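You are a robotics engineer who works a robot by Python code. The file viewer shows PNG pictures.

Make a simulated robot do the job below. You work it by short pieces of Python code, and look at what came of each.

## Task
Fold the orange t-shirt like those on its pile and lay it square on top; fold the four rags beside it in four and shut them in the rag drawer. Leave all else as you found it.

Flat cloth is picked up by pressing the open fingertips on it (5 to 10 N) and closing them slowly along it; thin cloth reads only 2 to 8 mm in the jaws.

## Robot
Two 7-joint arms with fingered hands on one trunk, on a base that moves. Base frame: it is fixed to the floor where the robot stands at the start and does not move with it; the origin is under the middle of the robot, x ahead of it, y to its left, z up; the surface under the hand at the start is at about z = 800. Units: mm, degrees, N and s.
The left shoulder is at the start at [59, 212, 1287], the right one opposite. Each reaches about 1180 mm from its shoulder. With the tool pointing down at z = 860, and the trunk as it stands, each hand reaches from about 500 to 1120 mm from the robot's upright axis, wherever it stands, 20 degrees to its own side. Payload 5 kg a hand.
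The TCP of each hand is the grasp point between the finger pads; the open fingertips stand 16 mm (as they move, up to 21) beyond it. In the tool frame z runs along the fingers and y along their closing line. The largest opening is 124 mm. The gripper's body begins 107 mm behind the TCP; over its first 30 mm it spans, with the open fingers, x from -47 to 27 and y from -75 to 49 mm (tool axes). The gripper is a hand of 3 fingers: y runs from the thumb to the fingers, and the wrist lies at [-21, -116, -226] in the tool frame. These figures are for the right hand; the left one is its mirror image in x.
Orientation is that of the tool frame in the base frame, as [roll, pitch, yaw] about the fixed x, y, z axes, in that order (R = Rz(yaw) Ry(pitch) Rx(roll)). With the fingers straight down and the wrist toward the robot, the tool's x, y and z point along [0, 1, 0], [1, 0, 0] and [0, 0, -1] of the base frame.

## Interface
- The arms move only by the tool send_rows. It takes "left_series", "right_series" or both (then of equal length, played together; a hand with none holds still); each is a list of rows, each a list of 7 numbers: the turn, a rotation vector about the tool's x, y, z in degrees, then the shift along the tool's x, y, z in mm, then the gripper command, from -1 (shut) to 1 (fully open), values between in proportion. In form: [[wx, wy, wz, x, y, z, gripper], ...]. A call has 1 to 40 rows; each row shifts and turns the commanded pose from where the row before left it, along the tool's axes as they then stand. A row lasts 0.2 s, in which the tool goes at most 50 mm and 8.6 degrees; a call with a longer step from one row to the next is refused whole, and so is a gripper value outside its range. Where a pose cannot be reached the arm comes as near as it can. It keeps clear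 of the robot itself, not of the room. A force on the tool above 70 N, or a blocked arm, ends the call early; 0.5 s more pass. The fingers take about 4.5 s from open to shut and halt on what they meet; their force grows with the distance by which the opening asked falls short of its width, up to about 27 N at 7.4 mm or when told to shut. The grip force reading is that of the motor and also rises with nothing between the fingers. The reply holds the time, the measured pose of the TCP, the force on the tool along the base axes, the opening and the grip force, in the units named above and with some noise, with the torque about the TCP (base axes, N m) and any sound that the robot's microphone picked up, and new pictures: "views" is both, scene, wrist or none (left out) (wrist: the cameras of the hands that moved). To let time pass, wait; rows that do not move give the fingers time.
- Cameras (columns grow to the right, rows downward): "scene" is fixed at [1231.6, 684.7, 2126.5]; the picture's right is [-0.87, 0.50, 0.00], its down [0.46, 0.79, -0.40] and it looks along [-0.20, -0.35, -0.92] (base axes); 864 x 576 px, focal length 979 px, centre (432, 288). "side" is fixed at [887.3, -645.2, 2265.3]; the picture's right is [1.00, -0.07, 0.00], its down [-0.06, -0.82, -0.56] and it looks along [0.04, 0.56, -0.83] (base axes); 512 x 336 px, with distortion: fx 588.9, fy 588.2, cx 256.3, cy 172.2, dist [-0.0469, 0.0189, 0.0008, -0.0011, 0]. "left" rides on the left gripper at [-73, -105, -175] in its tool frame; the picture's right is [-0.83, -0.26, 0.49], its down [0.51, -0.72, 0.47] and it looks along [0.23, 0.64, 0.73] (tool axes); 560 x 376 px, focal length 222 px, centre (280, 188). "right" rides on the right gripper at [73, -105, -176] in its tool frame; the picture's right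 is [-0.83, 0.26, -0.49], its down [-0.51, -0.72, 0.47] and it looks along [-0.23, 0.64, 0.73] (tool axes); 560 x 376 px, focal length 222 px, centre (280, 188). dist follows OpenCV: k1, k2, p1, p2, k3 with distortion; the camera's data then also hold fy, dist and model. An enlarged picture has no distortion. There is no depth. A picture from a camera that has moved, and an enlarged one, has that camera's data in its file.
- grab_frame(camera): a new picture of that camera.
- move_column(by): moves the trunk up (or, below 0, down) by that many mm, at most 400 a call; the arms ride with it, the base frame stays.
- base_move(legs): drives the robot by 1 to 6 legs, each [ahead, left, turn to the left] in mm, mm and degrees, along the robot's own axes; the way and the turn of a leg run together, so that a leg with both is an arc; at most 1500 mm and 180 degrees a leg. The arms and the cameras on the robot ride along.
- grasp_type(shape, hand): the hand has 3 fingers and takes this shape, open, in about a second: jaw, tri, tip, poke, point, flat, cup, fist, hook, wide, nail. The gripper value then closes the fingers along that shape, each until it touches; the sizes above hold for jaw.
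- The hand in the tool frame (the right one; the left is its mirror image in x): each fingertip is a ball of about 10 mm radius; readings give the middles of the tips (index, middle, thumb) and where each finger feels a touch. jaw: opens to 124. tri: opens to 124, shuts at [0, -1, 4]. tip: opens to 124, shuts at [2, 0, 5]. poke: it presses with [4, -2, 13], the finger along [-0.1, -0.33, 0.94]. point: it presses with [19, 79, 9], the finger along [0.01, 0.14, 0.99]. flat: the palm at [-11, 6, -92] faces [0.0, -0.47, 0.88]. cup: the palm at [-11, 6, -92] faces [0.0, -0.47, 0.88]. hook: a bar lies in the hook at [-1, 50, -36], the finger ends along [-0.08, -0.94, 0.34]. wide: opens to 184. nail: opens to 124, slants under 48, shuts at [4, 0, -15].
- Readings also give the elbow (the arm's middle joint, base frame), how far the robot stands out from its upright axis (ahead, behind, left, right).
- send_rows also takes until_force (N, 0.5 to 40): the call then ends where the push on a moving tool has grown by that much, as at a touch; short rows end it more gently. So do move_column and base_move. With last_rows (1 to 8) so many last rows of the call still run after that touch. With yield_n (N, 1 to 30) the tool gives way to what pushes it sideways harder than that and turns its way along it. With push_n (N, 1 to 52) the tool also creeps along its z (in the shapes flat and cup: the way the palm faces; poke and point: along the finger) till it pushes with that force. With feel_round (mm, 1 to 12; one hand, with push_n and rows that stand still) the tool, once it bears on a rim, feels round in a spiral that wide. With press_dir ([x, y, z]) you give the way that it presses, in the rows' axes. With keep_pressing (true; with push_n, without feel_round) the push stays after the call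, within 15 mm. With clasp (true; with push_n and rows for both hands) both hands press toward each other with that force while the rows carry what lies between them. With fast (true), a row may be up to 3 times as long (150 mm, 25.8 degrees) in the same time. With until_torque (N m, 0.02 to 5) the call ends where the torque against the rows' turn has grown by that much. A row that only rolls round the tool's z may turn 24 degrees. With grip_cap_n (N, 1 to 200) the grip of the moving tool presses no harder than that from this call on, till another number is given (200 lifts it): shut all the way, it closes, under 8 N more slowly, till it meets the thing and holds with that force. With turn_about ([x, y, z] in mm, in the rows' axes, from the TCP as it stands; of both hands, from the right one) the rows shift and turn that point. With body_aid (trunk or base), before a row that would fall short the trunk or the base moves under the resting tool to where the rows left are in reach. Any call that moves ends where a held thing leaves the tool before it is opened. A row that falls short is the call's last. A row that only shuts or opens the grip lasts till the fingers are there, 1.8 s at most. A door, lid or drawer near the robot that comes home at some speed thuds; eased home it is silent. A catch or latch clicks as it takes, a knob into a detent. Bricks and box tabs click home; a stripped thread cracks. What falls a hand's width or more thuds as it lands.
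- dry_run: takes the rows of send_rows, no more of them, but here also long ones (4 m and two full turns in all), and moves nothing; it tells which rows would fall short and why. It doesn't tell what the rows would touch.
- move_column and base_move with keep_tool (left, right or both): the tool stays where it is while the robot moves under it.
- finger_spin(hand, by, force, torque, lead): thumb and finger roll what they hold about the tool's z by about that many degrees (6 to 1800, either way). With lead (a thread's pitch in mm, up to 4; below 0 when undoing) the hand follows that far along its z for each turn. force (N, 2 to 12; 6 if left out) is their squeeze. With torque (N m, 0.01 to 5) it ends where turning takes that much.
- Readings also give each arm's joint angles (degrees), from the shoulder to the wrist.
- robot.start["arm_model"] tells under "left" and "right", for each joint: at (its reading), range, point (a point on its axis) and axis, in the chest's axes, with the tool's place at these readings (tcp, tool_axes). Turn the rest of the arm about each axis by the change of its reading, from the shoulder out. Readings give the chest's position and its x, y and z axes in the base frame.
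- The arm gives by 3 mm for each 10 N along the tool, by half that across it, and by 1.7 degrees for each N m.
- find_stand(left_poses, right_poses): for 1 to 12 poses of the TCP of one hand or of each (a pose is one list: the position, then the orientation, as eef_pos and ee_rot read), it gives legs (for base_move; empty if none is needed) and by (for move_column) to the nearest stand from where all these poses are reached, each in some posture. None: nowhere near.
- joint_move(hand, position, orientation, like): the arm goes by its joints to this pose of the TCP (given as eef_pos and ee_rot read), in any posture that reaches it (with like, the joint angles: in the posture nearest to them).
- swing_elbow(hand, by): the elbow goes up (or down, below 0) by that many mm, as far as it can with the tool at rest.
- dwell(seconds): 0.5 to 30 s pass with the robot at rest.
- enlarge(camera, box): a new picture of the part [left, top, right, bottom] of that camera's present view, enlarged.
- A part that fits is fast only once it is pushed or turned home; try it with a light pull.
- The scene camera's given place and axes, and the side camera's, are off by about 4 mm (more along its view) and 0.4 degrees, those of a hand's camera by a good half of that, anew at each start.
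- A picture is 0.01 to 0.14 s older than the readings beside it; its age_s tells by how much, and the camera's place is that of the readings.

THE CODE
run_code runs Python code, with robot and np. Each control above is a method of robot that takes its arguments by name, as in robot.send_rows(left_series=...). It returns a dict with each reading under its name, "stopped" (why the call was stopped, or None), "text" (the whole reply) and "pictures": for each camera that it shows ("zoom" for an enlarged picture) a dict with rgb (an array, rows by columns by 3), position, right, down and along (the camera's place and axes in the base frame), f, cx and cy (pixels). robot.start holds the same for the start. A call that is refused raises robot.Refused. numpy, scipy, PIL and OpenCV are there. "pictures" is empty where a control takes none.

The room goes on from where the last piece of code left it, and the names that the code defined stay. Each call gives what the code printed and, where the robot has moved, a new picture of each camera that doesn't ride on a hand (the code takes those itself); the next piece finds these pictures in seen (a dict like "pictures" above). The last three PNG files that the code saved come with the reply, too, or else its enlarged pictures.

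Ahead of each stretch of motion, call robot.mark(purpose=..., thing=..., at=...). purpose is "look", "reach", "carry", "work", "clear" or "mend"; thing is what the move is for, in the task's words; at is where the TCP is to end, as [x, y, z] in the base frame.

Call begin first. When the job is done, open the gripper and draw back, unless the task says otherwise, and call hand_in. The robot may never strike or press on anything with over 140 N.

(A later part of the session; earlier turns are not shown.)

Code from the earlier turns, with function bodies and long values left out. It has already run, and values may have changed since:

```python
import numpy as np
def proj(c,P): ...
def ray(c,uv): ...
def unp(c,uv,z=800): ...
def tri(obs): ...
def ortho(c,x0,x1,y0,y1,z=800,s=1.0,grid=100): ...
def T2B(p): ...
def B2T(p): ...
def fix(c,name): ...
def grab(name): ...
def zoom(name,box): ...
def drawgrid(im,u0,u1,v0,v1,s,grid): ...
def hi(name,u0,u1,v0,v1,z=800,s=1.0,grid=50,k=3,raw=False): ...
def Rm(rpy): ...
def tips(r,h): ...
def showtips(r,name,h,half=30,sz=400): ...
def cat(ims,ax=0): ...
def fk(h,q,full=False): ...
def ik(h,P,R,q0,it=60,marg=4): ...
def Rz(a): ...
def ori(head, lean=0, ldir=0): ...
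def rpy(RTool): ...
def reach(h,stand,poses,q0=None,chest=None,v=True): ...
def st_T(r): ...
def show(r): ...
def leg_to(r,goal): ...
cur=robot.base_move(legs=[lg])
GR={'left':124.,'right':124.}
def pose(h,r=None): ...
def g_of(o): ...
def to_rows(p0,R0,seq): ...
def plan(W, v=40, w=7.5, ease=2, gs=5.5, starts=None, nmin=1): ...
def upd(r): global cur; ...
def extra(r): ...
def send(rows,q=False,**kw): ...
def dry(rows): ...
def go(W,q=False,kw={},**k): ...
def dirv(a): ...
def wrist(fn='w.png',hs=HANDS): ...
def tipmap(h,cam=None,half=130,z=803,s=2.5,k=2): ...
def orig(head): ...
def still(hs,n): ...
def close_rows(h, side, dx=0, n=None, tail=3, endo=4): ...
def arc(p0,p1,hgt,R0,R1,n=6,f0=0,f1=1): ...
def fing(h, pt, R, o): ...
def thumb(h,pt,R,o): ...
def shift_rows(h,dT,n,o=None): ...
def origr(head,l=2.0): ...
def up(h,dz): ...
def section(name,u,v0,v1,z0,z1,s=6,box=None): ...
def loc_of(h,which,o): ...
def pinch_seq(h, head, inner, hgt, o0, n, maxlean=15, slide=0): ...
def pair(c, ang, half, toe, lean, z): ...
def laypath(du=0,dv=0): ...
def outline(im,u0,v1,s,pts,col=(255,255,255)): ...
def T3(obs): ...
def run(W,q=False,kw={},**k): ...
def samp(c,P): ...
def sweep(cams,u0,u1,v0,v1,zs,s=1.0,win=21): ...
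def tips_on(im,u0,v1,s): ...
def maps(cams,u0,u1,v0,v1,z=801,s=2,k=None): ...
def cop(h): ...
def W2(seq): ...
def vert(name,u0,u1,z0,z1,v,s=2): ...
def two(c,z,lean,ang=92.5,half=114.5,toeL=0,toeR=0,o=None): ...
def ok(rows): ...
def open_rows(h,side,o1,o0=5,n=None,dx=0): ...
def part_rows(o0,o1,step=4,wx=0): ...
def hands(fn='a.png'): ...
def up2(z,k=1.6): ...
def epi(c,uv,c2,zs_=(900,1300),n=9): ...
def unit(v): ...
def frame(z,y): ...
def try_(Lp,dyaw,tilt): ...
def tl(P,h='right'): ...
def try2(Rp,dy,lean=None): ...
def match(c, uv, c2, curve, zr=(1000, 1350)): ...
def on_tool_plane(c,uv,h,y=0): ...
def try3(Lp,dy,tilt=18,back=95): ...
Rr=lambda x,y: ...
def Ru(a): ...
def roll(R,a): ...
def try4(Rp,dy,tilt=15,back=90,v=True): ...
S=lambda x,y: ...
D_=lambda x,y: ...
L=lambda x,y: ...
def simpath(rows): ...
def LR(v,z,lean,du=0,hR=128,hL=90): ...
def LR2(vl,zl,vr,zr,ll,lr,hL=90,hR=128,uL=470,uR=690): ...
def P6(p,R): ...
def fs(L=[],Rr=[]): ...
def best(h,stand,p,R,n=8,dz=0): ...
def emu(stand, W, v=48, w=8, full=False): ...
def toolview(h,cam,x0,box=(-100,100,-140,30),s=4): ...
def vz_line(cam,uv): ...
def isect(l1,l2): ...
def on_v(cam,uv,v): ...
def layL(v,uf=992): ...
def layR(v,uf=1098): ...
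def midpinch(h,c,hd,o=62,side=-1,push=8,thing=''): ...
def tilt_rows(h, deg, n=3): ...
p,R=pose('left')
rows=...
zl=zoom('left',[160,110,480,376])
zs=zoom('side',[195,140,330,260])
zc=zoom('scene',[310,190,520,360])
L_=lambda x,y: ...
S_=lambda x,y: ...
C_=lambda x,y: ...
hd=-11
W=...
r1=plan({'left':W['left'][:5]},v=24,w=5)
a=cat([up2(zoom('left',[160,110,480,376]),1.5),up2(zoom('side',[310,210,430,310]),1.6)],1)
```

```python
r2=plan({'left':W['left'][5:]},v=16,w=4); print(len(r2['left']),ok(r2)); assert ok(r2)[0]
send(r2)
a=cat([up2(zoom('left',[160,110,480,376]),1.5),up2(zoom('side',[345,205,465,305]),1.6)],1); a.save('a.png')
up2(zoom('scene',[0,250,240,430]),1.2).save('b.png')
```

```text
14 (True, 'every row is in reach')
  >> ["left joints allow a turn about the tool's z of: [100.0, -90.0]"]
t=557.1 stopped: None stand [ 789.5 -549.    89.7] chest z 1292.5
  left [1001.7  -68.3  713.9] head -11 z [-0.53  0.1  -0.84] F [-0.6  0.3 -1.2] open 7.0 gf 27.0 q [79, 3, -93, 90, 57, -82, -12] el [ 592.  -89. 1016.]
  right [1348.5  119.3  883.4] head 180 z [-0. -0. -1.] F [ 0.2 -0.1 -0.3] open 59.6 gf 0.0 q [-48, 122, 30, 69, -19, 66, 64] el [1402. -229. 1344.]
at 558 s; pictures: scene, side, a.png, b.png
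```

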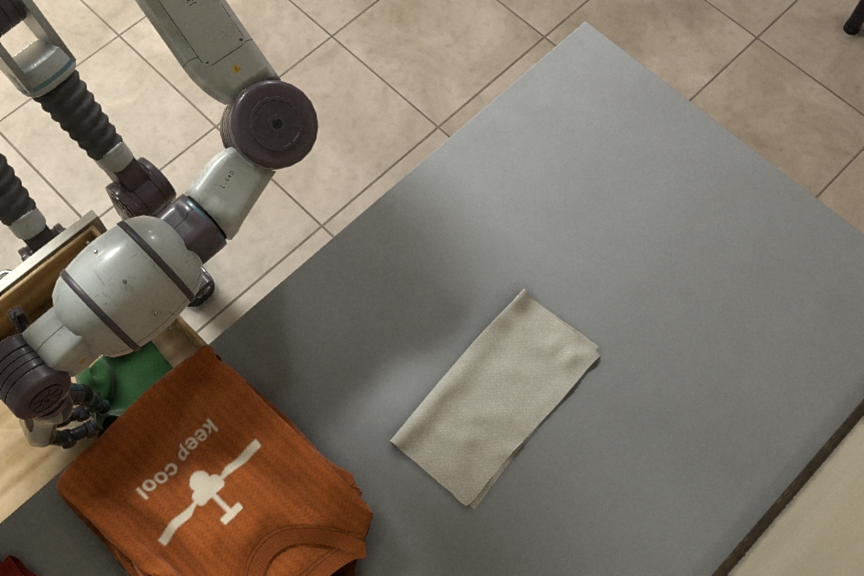

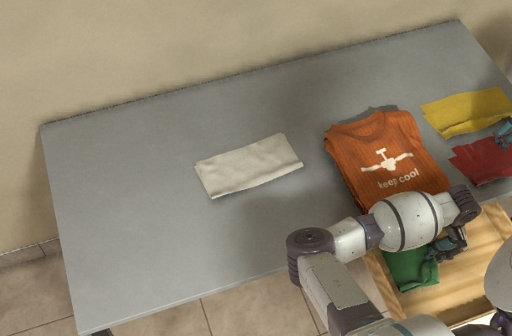

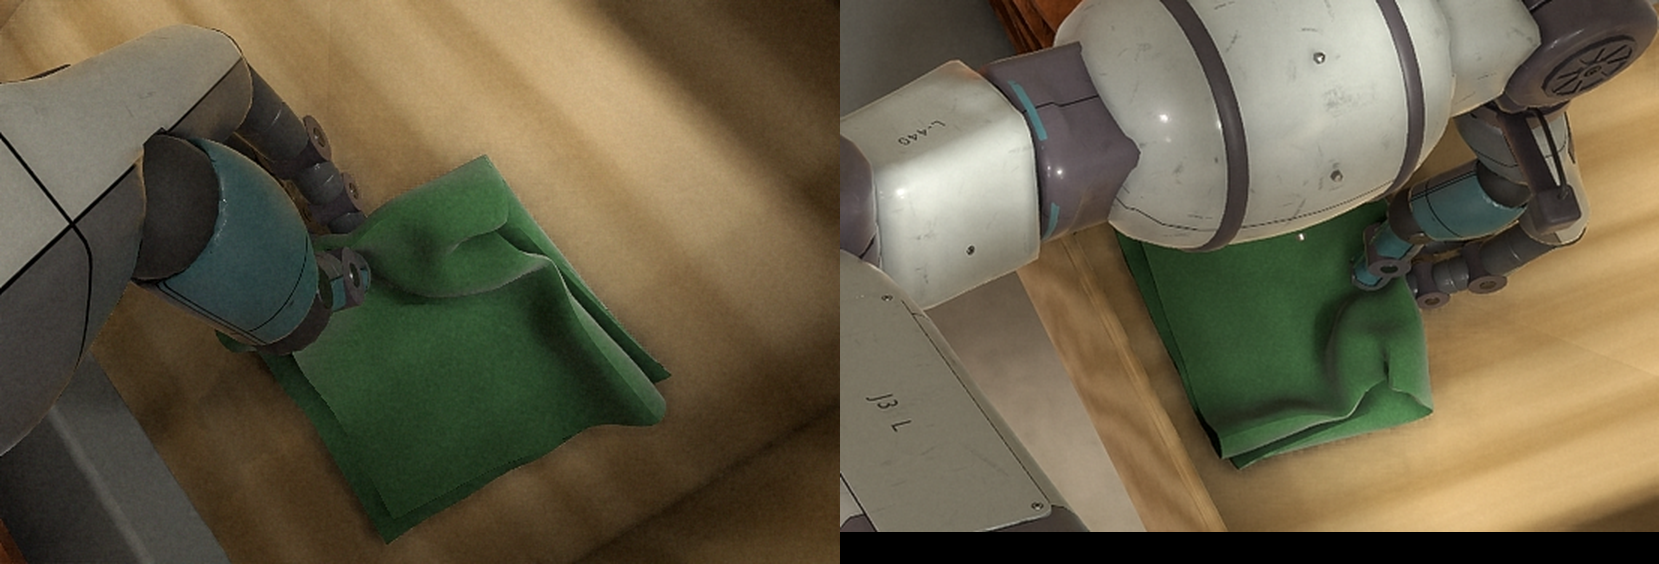

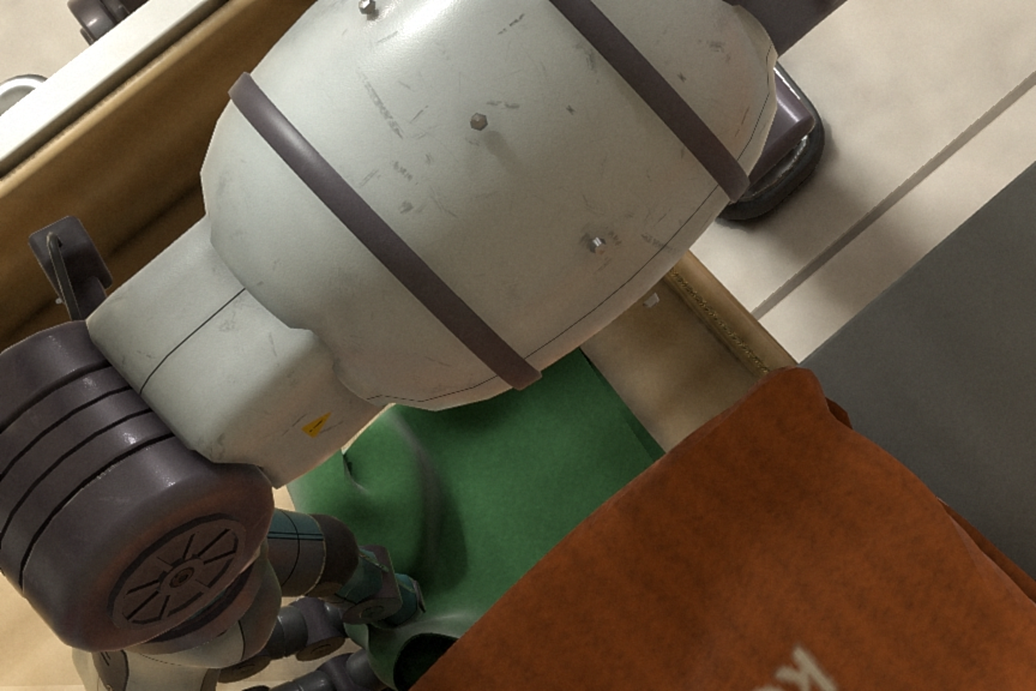

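```python
zl=zoom('left',[160,110,480,376]); zs=zoom('side',[345,205,465,305]); zc=zoom('scene',[0,250,240,430])
print('near hem lower',T3([L_(671,378),S_(1238,470)]))
print('near hem upper',T3([L_(660,420),S_(1222,457)]))
print('near fold',T3([L_(486,155),S_(1432,412)]))
for z in (680,686): print(z,[B2T(unp(zl,(x/1.5,y/1.5),z)).round() for x,y in ((388,545),(671,378),(486,155),(268,355))], B2T(unp(zc,(620/1.2,402/1.2),z)).round())
print(B2T(tips(cur,'left')).round(1))
```

```text
near hem lower (array([ 879. , -144.1,  697.6]), array([1.5, 1.5]))
near hem upper (array([ 872. , -132.8,  701.8]), array([1.6, 1.6]))
near fold (array([ 993.2, -149.8,  700.8]), array([2.1, 2.1]))
680 [array([877.,  14., 680.]), array([ 870., -146.,  680.]), array([ 994., -152.,  680.]), array([988.,   4., 680.])] [874. -87. 680.]
686 [array([880.,  10., 686.]), array([ 874., -146.,  686.]), array([ 994., -152.,  686.]), array([988.,   1., 686.])] [875. -84. 686.]
[[1008.8  -79.4  703.4]
 [1010.5  -54.1  708.1]
 [ 996.7  -68.1  716.5]]
at 561 s; pictures: 1849_zoom.png, 1850_zoom.png, 1851_zoom.png
```

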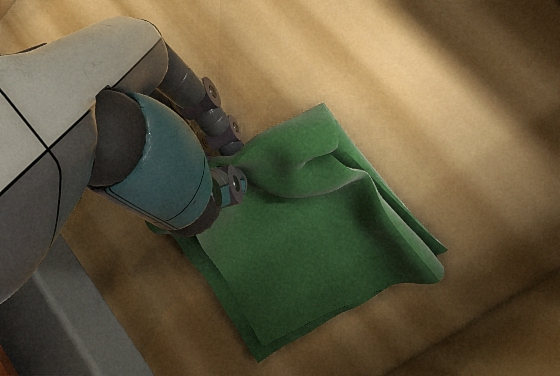

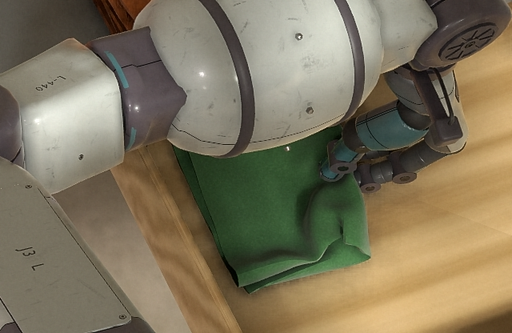

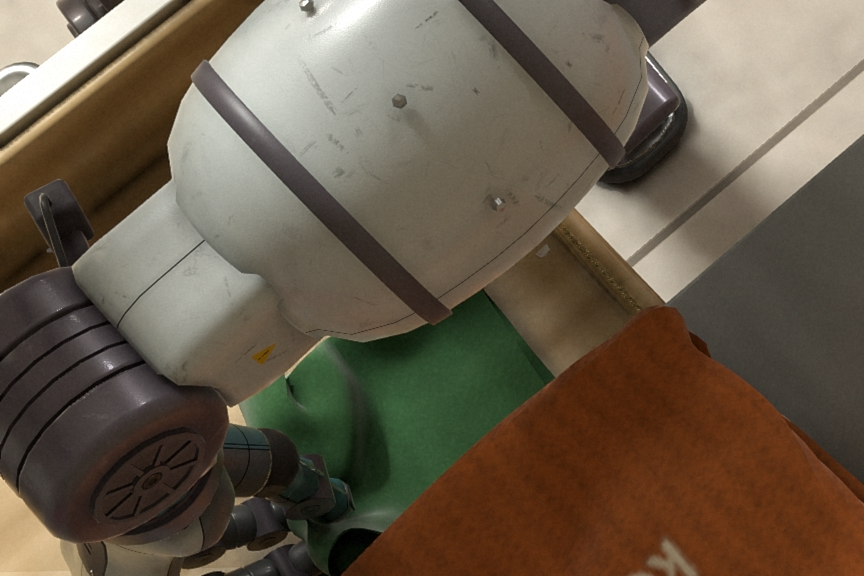

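```python
robot.mark(purpose='clear',thing='green rag',at=list(T2B(np.array([985,-100,850.])).round()))
W={'left':[((998,-68,717),None,20),((1020,-70,717),None,22),((1046,-74,722),None,24),((1040,-88,780),origr(-8,-20),36),((985,-100,850),origr(-3,-6),50)]}
GR['left']=6
rows=plan(W,v=18,w=5,gs=5); print(len(rows['left']),ok(rows)); assert ok(rows)[0]
send(rows)
a=cat([up2(zoom('left',[160,110,480,376]),1.5),up2(zoom('side',[345,205,465,305]),1.6)],1); a.save('a.png')
maps(['left','side','scene'],810,1110,-300,60,z=692,s=2).save('b.png')
```

```text
17 (True, 'every row is in reach')
  >> ["left joints allow a turn about the tool's z of: [190.0, -90.0]"]
t=565.0 stopped: None stand [ 789.5 -549.    89.7] chest z 1292.1
  left [984.5 -99.3 850.2] head -3 z [-0.1   0.01 -0.99] F [-0.   0.3 -0.2] open 48.8 gf 0.0 q [76, 19, -78, 115, 59, -71, -4] el [ 459. -110. 1012.]
  right [1348.1  119.2  883.6] head 180 z [-0. -0. -1.] F [-0.  -0.5 -0.3] open 59.6 gf 0.0 q [-48, 122, 30, 69, -19, 66, 64] el [1402. -229. 1344.]
at 565 s; pictures: scene, side, a.png, b.png
```

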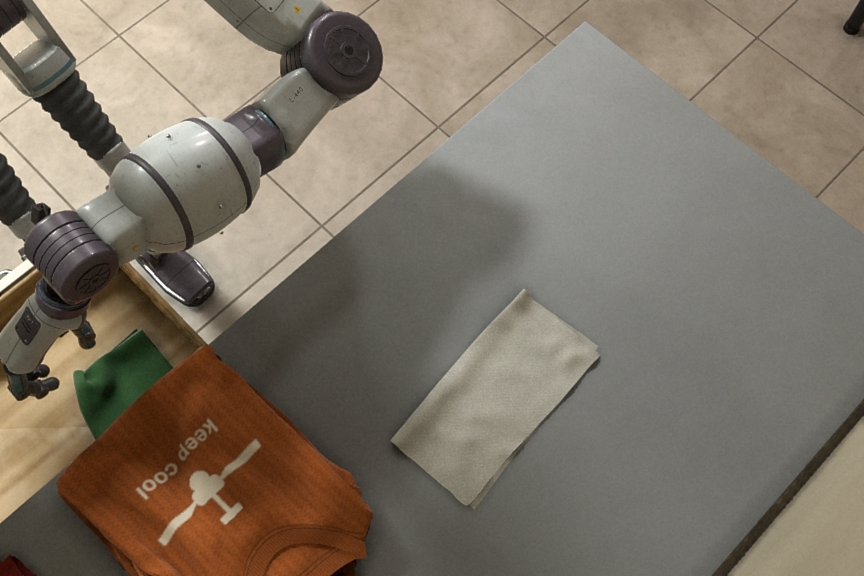

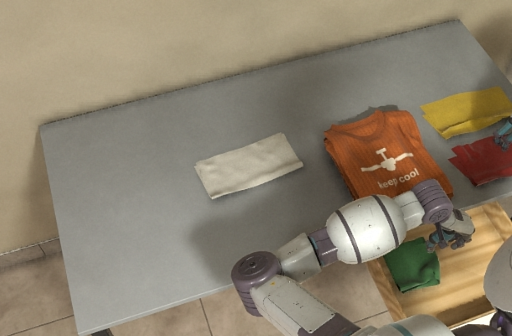

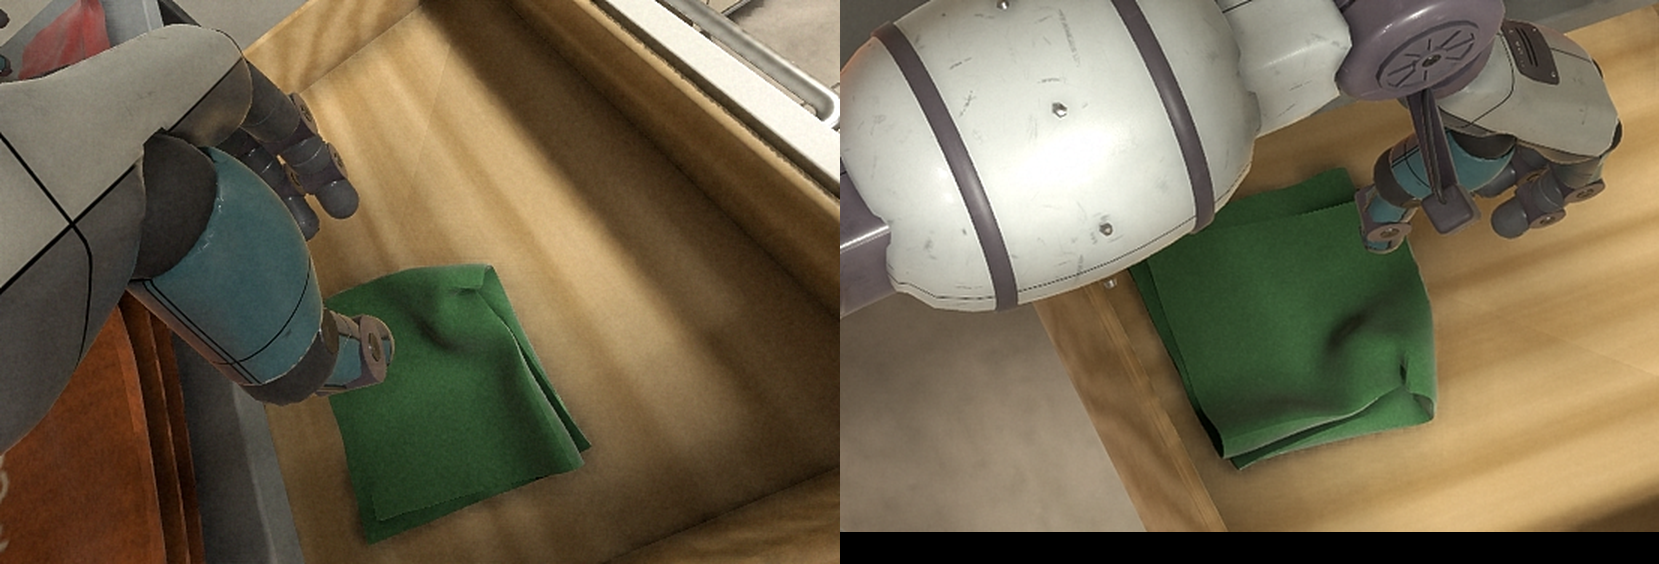

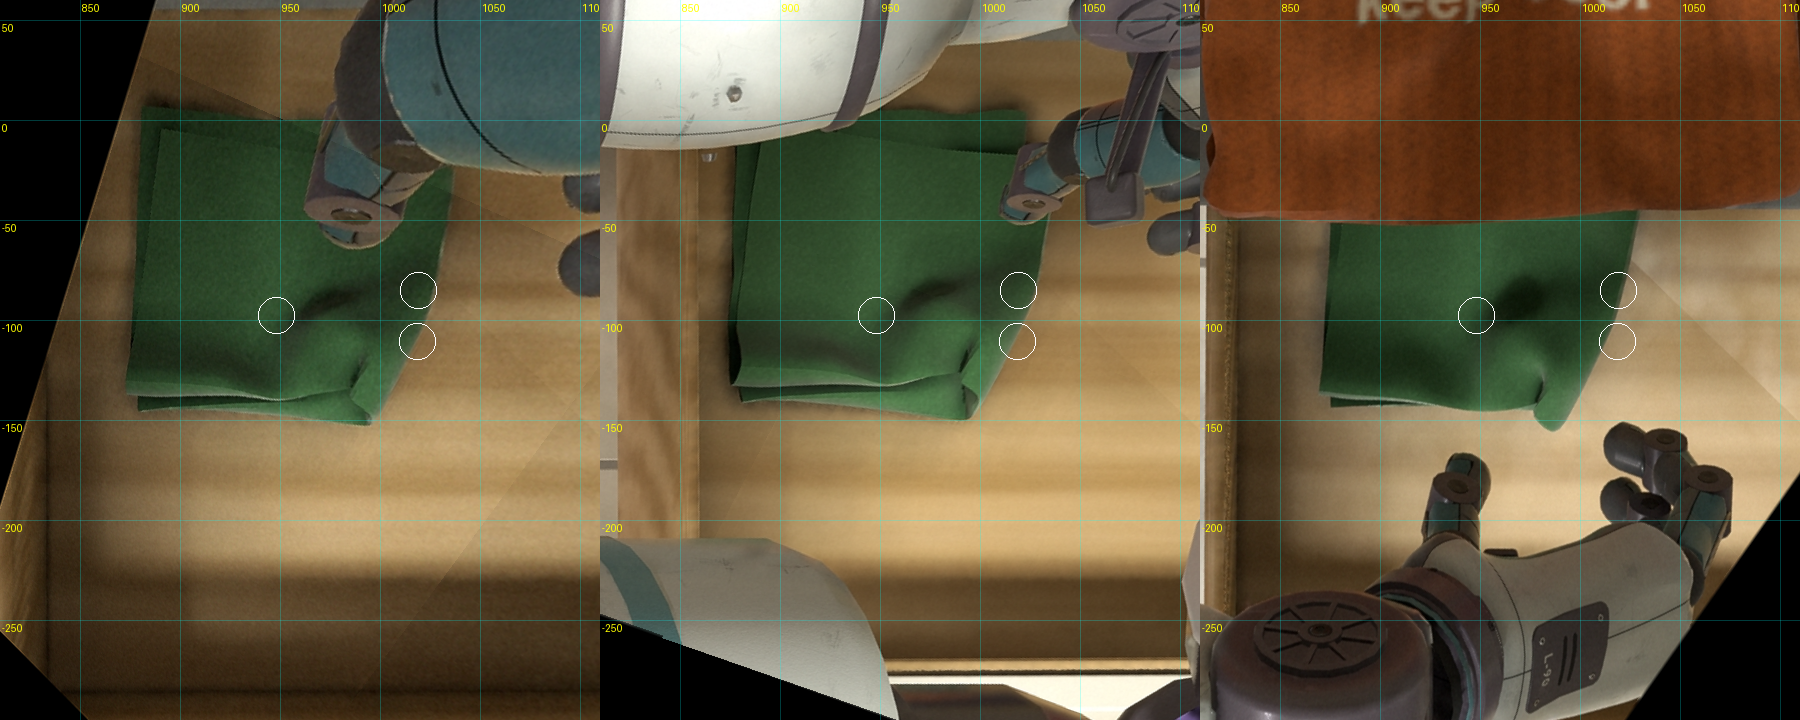

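```python
W={'left':[((860,-85,915),ori(0),56),((710,40,935),ori(3),62),((610,270,895),ori(4.5),62),((590,349,852),ori(4.5),62)]}
rows=plan(W,v=40,w=6); print(len(rows['left']),ok(rows)); 
print(ok(plan({'left':W['left']+[((590,349,818),None,None),((560,347,818),None,None),((560,335,985),None,None)]},v=45)))
assert ok(rows)[0]
robot.mark(purpose='reach',thing='white rag',at=list(T2B(np.array([590,349,852.])).round()))
send(rows)
cat([tipmap('left',half=190,s=2),tipmap('left','scene',half=190,s=2,k=3)],1).save('b.png')
```

```text
20 (True, 'every row is in reach')
(True, 'every row is in reach')
  >> ["left joints allow a turn about the tool's z of: [20.0, -210.0]"]
t=569.3 stopped: None stand [ 789.5 -549.    89.7] chest z 1291.6
  left [591.3 349.5 852.2] head 4 z [ 0. -0. -1.] F [ 0.5  0.3 -0.3] open 60.3 gf 0.0 q [89, 26, -61, 44, 98, -77, -77] el [ 400.  -72. 1120.]
  right [1348.5  119.4  883.2] head 180 z [-0. -0. -1.] F [ 0.1 -0.3 -0.8] open 59.6 gf 0.1 q [-47, 121, 30, 69, -19, 66, 64] el [1403. -229. 1344.]
at 569 s; pictures: scene, side, b.png
```

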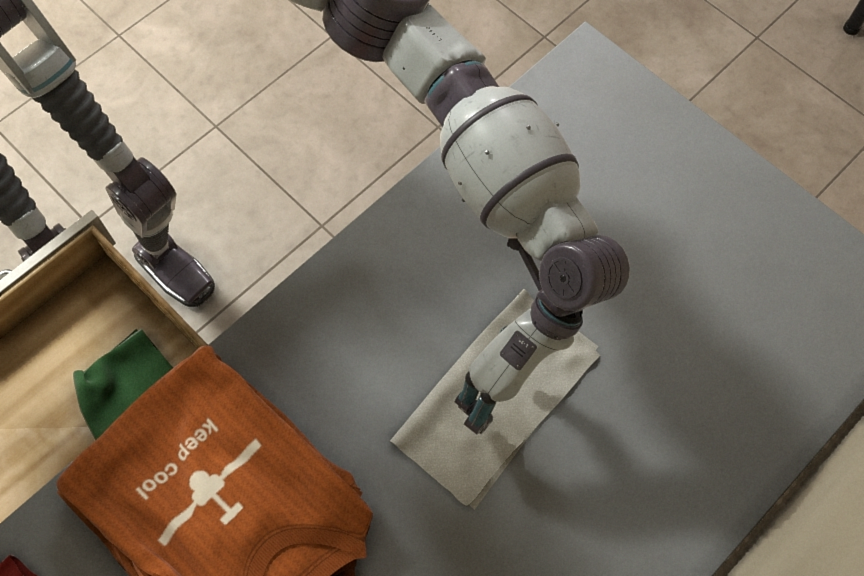

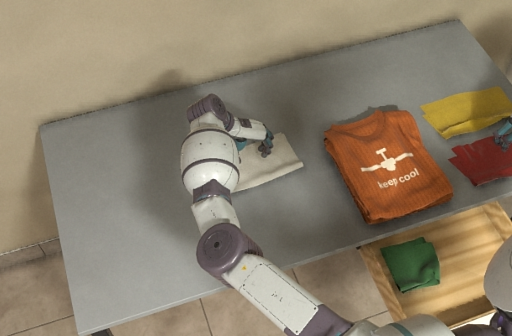

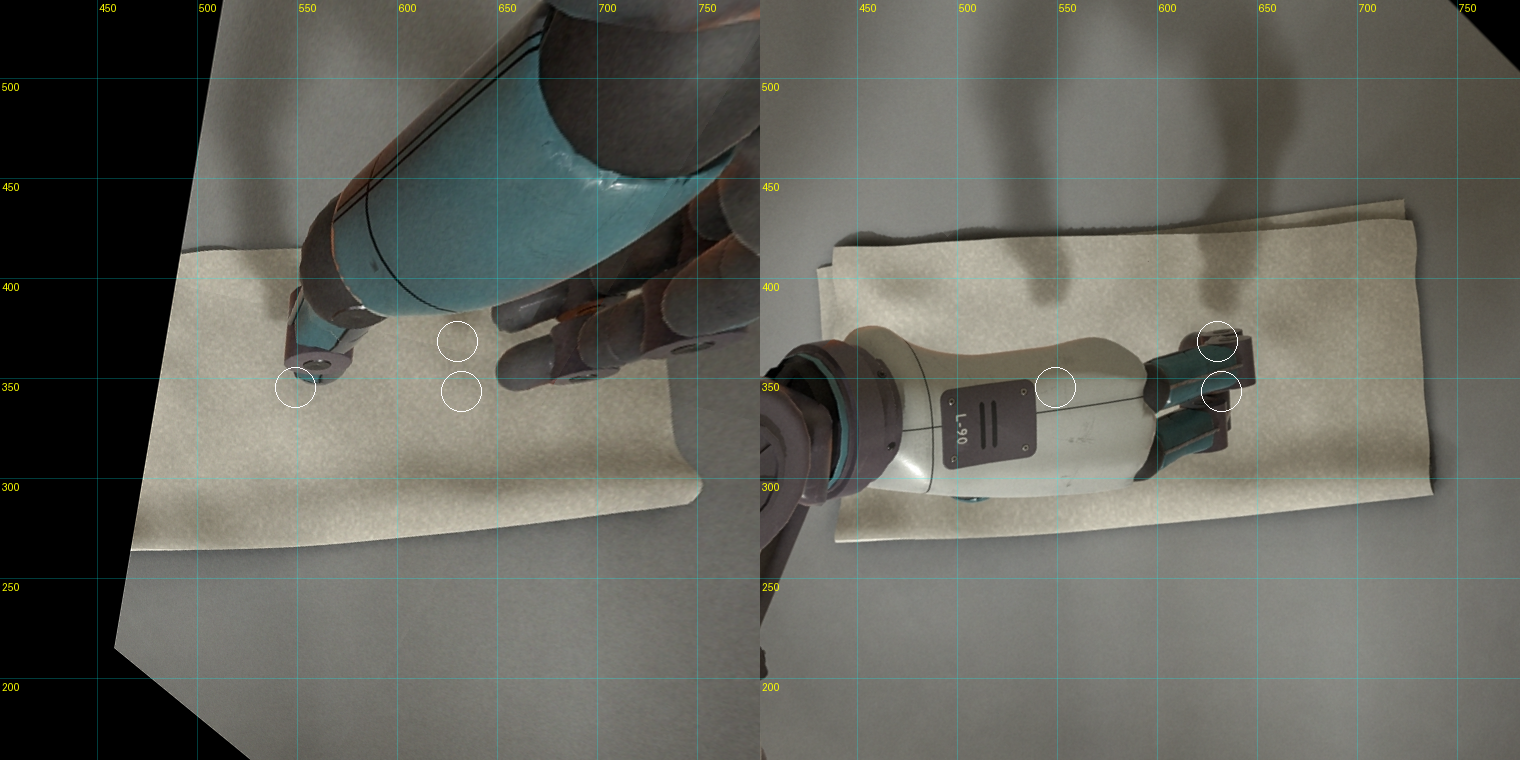

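```python
def press_at(h,c,hd,o=62,push=8,thing='',z0=822):
    robot.mark(purpose='reach',thing=thing,at=list(T2B(np.array([c[0],c[1],820.])).round()))
    send(plan({h:[((c[0],c[1],z0+12),origr(hd,0.3),o),((c[0],c[1],z0),origr(hd,0.3),o)]},v=14),q=True)
    send(still([h],3),push_n=push,q=True)
    F=np.array(cur[h+'_wrist_force']); c_=cop(h)
    print('pressed',pose(h)[0].round(1),F.round(1),'cop',c_); return F[2],c_
def gather(h,side=-1,push=8,tilt=0):
    rws=close_rows(h,side)
    for i in range(2): rws[i][0]=tilt/2
    send({h:rws},push_n=push); GR[h]=0
F,c_=press_at('left',(588,341),4.5,thing='white rag')
if F>4 and abs(c_)<22:
    gather('left')
a=cat([up2(zoom('left',[190,110,450,376]),1.5),up2(zoom('side',[190,110,320,210]),1.6)],1); a.save('a.png')
maps(['scene','left'],400,800,200,500,z=803,s=2).save('b.png')
```

```text
>> ["left joints allow a turn about the tool's z of: [20.0, -210.0]"]
  >> ['left_mean force: [-0.25, 0.06, 5.16]', 'right_mean force: [0.08, -0.33, -0.7]', "left joints allow a turn about the tool's z of: [20.0, -210.0]"]
pressed [588.1 340.9 819.1] [-0.7 -1.1  8.6] cop 25.7
at 572 s; pictures: scene, side, a.png, b.png
```

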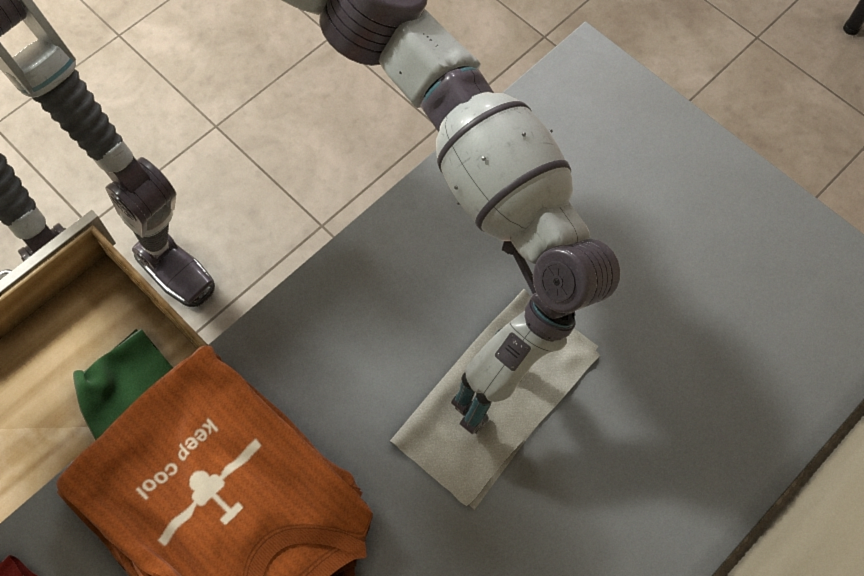

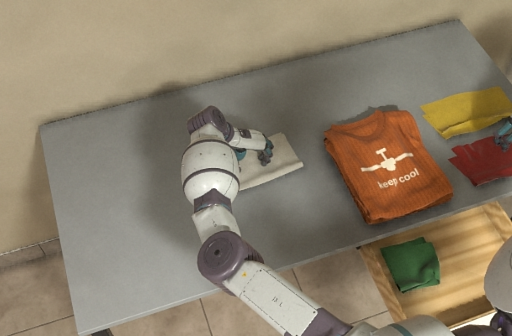

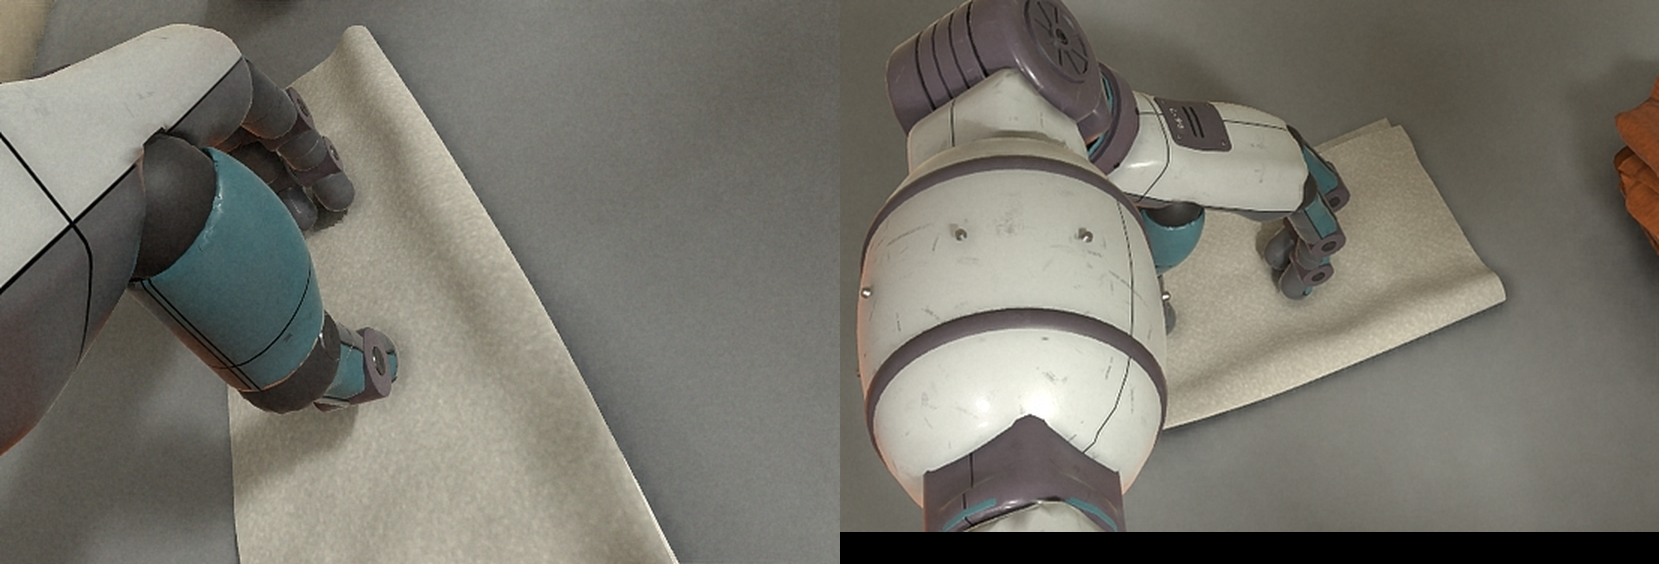

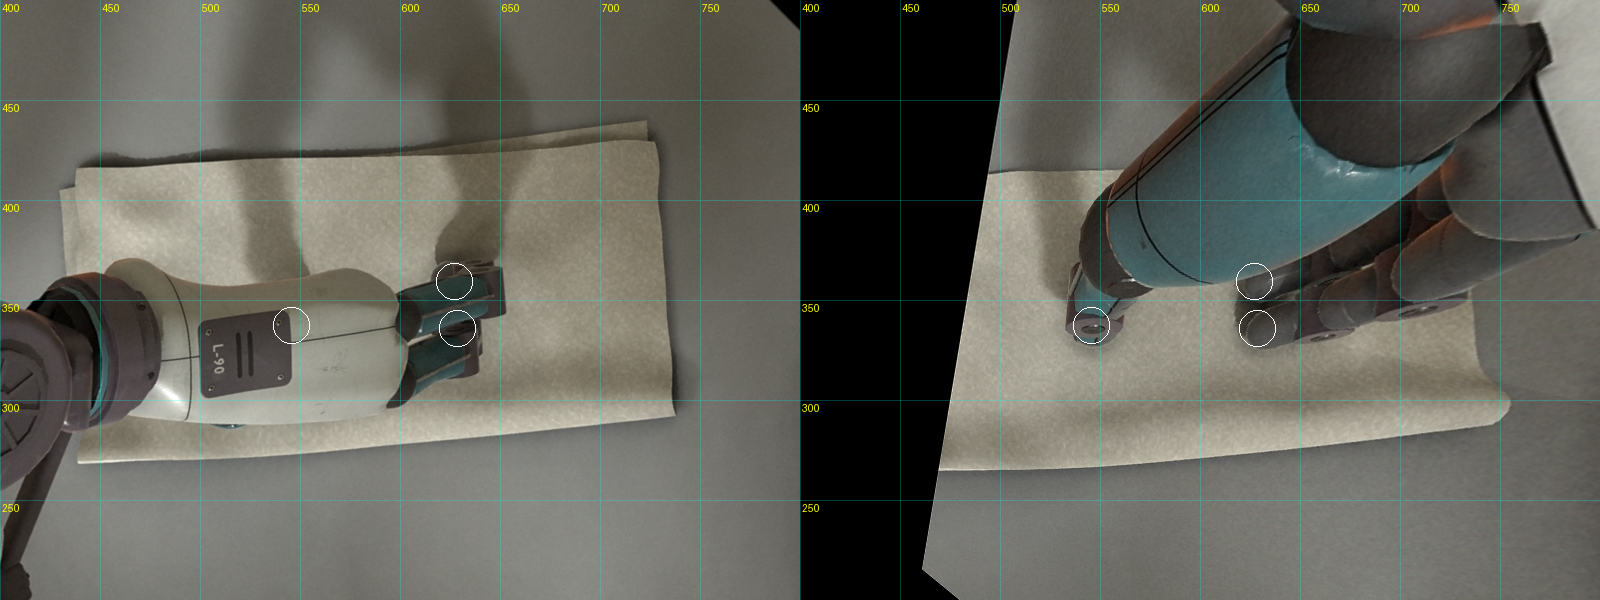

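```python
gather('left',tilt=-1.1)
a=cat([up2(zoom('left',[190,110,450,376]),1.5),up2(zoom('side',[190,110,320,210]),1.6)],1); a.save('a.png')
maps(['scene','left'],400,800,200,500,z=803,s=2).save('b.png')
```

```text
>> ['left_mean force: [1.38, 0.78, 8.7]', 'right_mean force: [0.02, -0.28, -0.57]', "left joints allow a turn about the tool's z of: [20.0, -210.0]"]
t=576.1 stopped: None stand [ 789.5 -549.    89.7] chest z 1291.7
  left [560.4 338.6 819. ] head 5 z [ 0.03  0.01 -1.  ] F [ 0.9 -1.   7.4] open 6.8 gf 27.1 q [86, 28, -58, 43, 99, -76, -82] el [ 387.  -86. 1100.]
  right [1348.6  118.6  883.9] head 180 z [-0.  0. -1.] F [-0.1 -0.2 -0.5] open 59.6 gf 0.1 q [-47, 121, 30, 69, -19, 66, 64] el [1403. -229. 1344.]
at 576 s; pictures: scene, side, a.png, b.png
```

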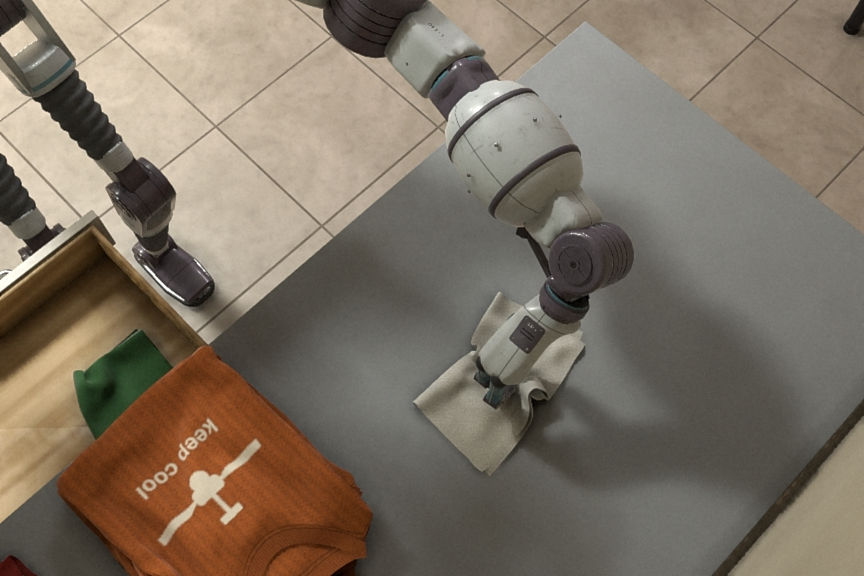

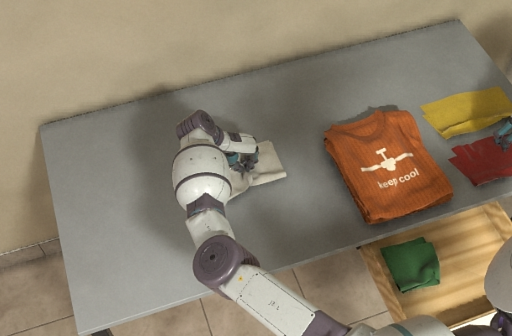

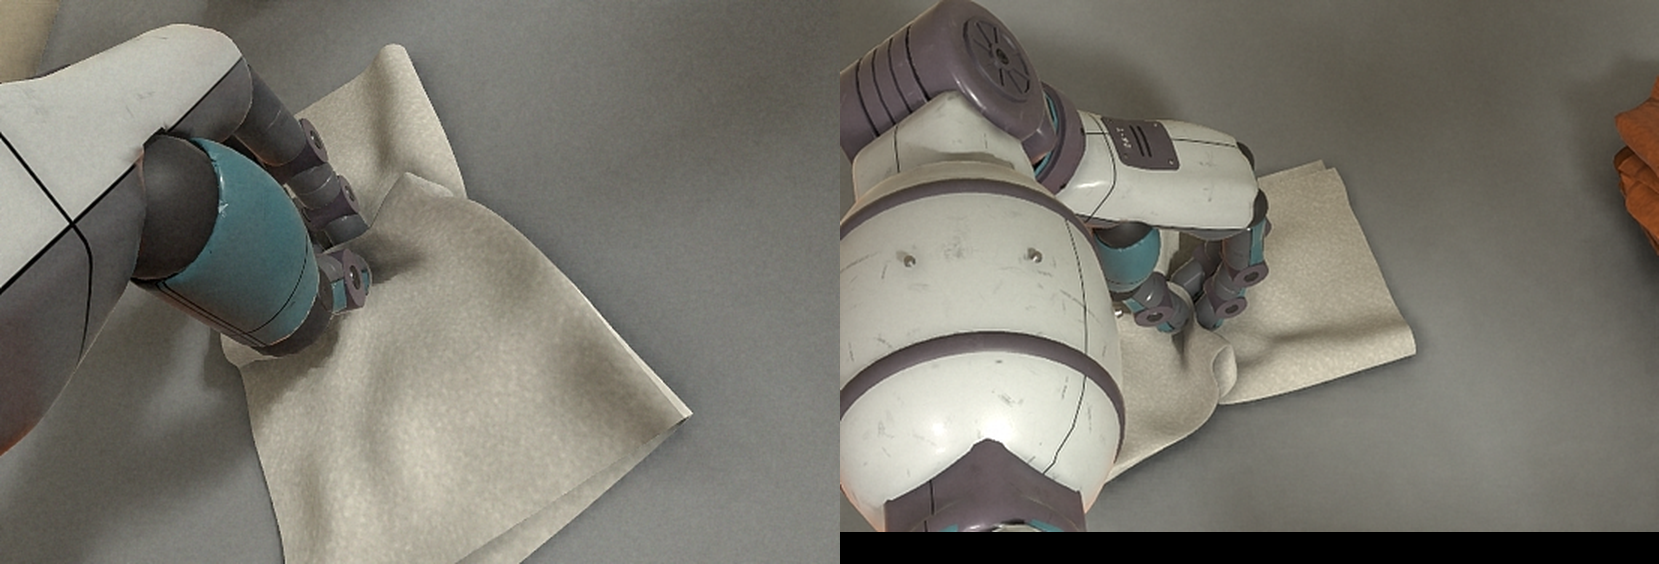

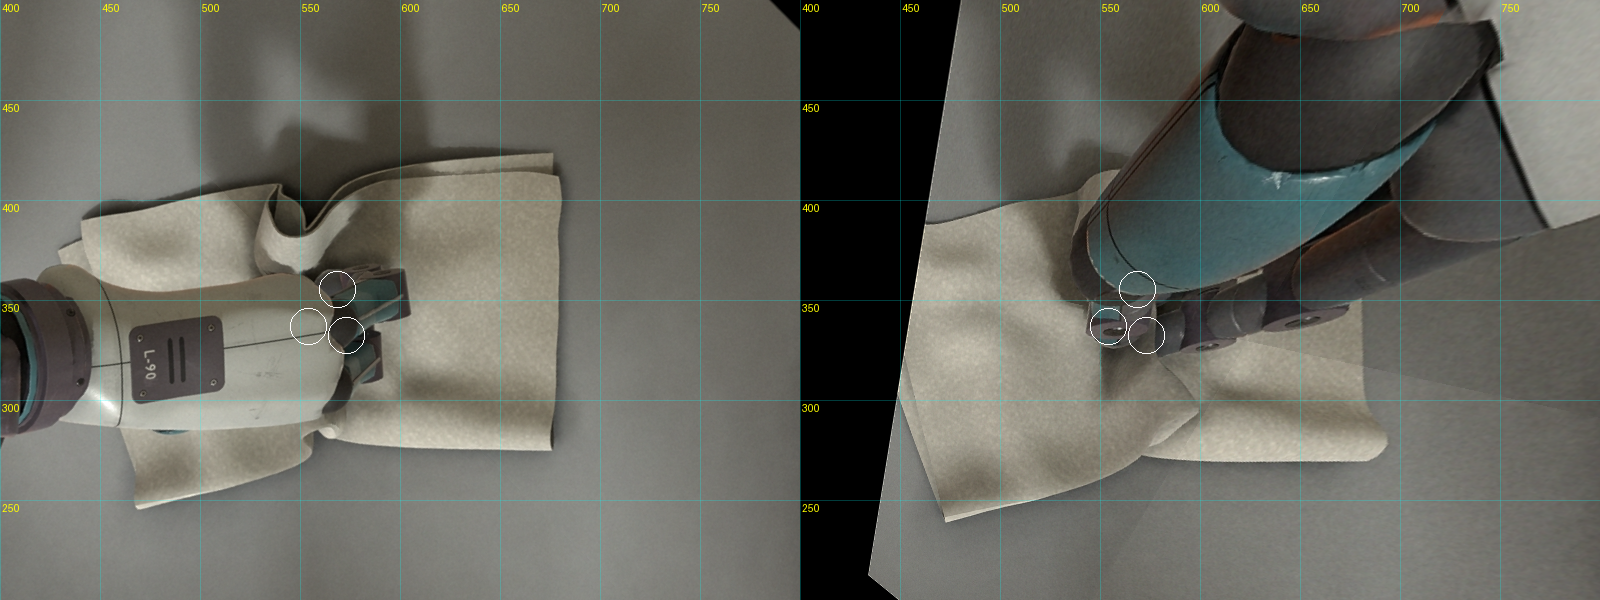

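```python
robot.mark(purpose='work',thing='white rag',at=list(T2B(np.array([600,110,985.])).round()))
p,R=pose('left')
r1=plan({'left':[((p[0],p[1],850),ori(5),None),((p[0]+2,p[1]-6,925),ori(4),None),((566,300,980),ori(2),None),((600,110,988),ori(-4),None)]},v=19,w=4); print(len(r1['left']),ok(r1)); assert ok(r1)[0]
send(r1)
zl=zoom('left',[160,110,480,376]); zs=zoom('side',[215,145,350,265]); zc=zoom('scene',[270,190,480,360])
cat([up2(zl,1.5),up2(zs,1.6)],1).save('a.png'); up2(zc,1.2).save('b.png')
```

```text
22 (True, 'every row is in reach')
  >> ["left joints allow a turn about the tool's z of: [140.0, -190.0]"]
t=581.1 stopped: None stand [ 789.5 -548.9   89.7] chest z 1291.0
  left [599.5 110.  983. ] head -4 z [-0.01 -0.   -1.  ] F [ 0.1  0.4 -0.4] open 5.7 gf 27.3 q [81, 52, -55, 102, 101, -78, -52] el [ 221. -205. 1132.]
  right [1348.4  119.3  883.6] head 180 z [-0. -0. -1.] F [-0.1 -0.3 -0.6] open 59.6 gf 0.0 q [-47, 121, 30, 69, -19, 66, 64] el [1403. -230. 1343.]
at 581 s; pictures: scene, side, a.png, b.png
```

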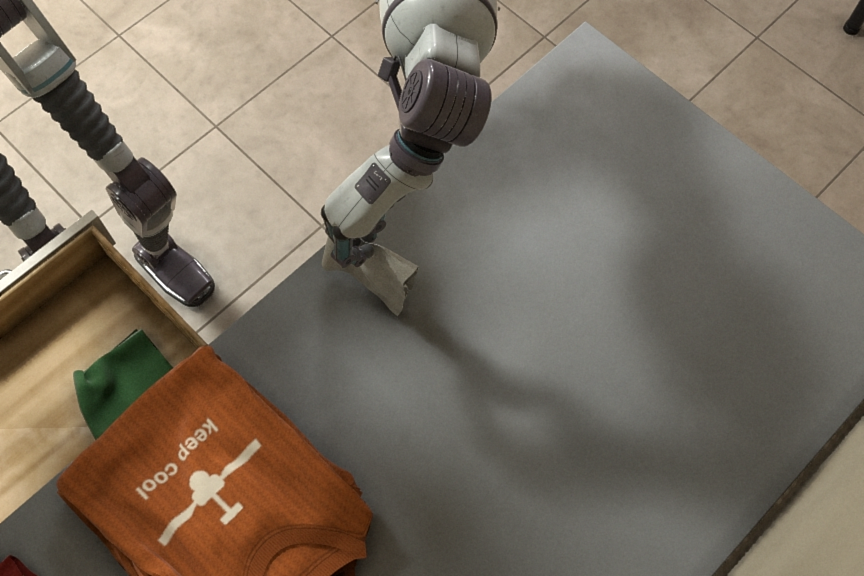

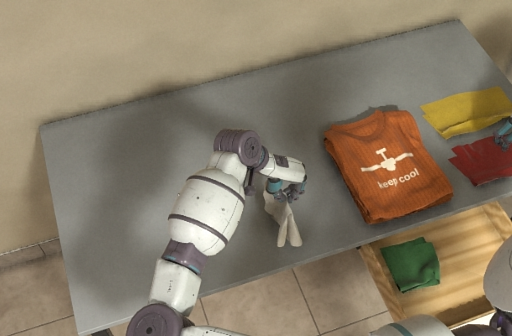

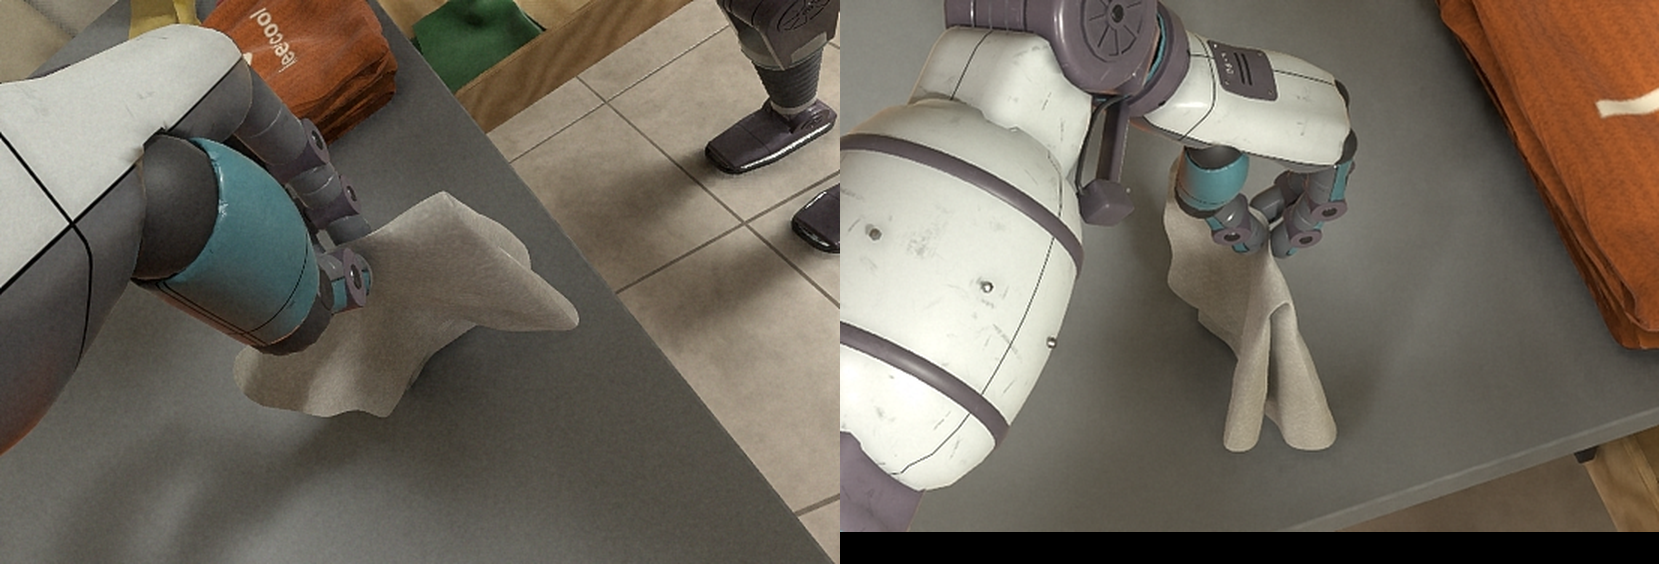

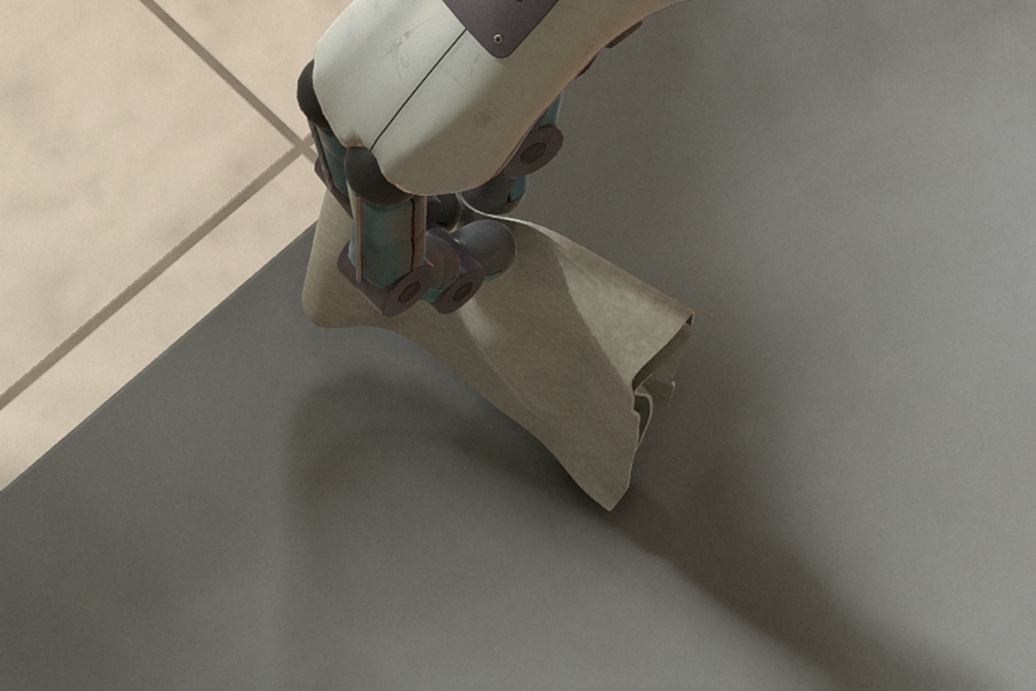

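```python
print('near fold',T3([L_(443,192),S_(1285,298)]))
print('near hem thumb',T3([L_(577,322),S_(1240,450)]))
print('near hem finger',T3([S_(1315,448),C_(315,322)]))
print('far fold',T3([L_(236,385),C_(692,316)]))
print('far hem thumb',T3([L_(385,415),S_(1170,288)]),T3([L_(385,415),C_(672,398)]))
print('far hem finger',T3([S_(1205,330),C_(611,509)]))
z2=zoom('scene',[365,235,440,325]); up2(z2,1.5).save('a.png')
z3=zoom('left',[220,240,380,345]); up2(z3,2).save('b.png')
z4=zoom('right',[300,0,420,90]); up2(z4,2).save('c.png')
```

```text
near fold (array([594.1,  51. , 997.4]), array([2.6, 2.6]))
near hem thumb (array([561.7,  31.9, 868.2]), array([4.4, 4.4]))
near hem finger (array([624.3,  42.4, 814.3]), array([2.5, 2.5]))
far fold (array([579.2, 185.3, 965.9]), array([3.4, 3.4]))
far hem thumb (array([566.8, 160.2, 852.9]), array([0.9, 0.9])) (array([566.7, 163.6, 845.4]), array([1.3, 1.3]))
far hem finger (array([593.7, 160.6, 784.4]), array([0.8, 0.8]))
at 582 s; pictures: a.png, b.png, c.png
```

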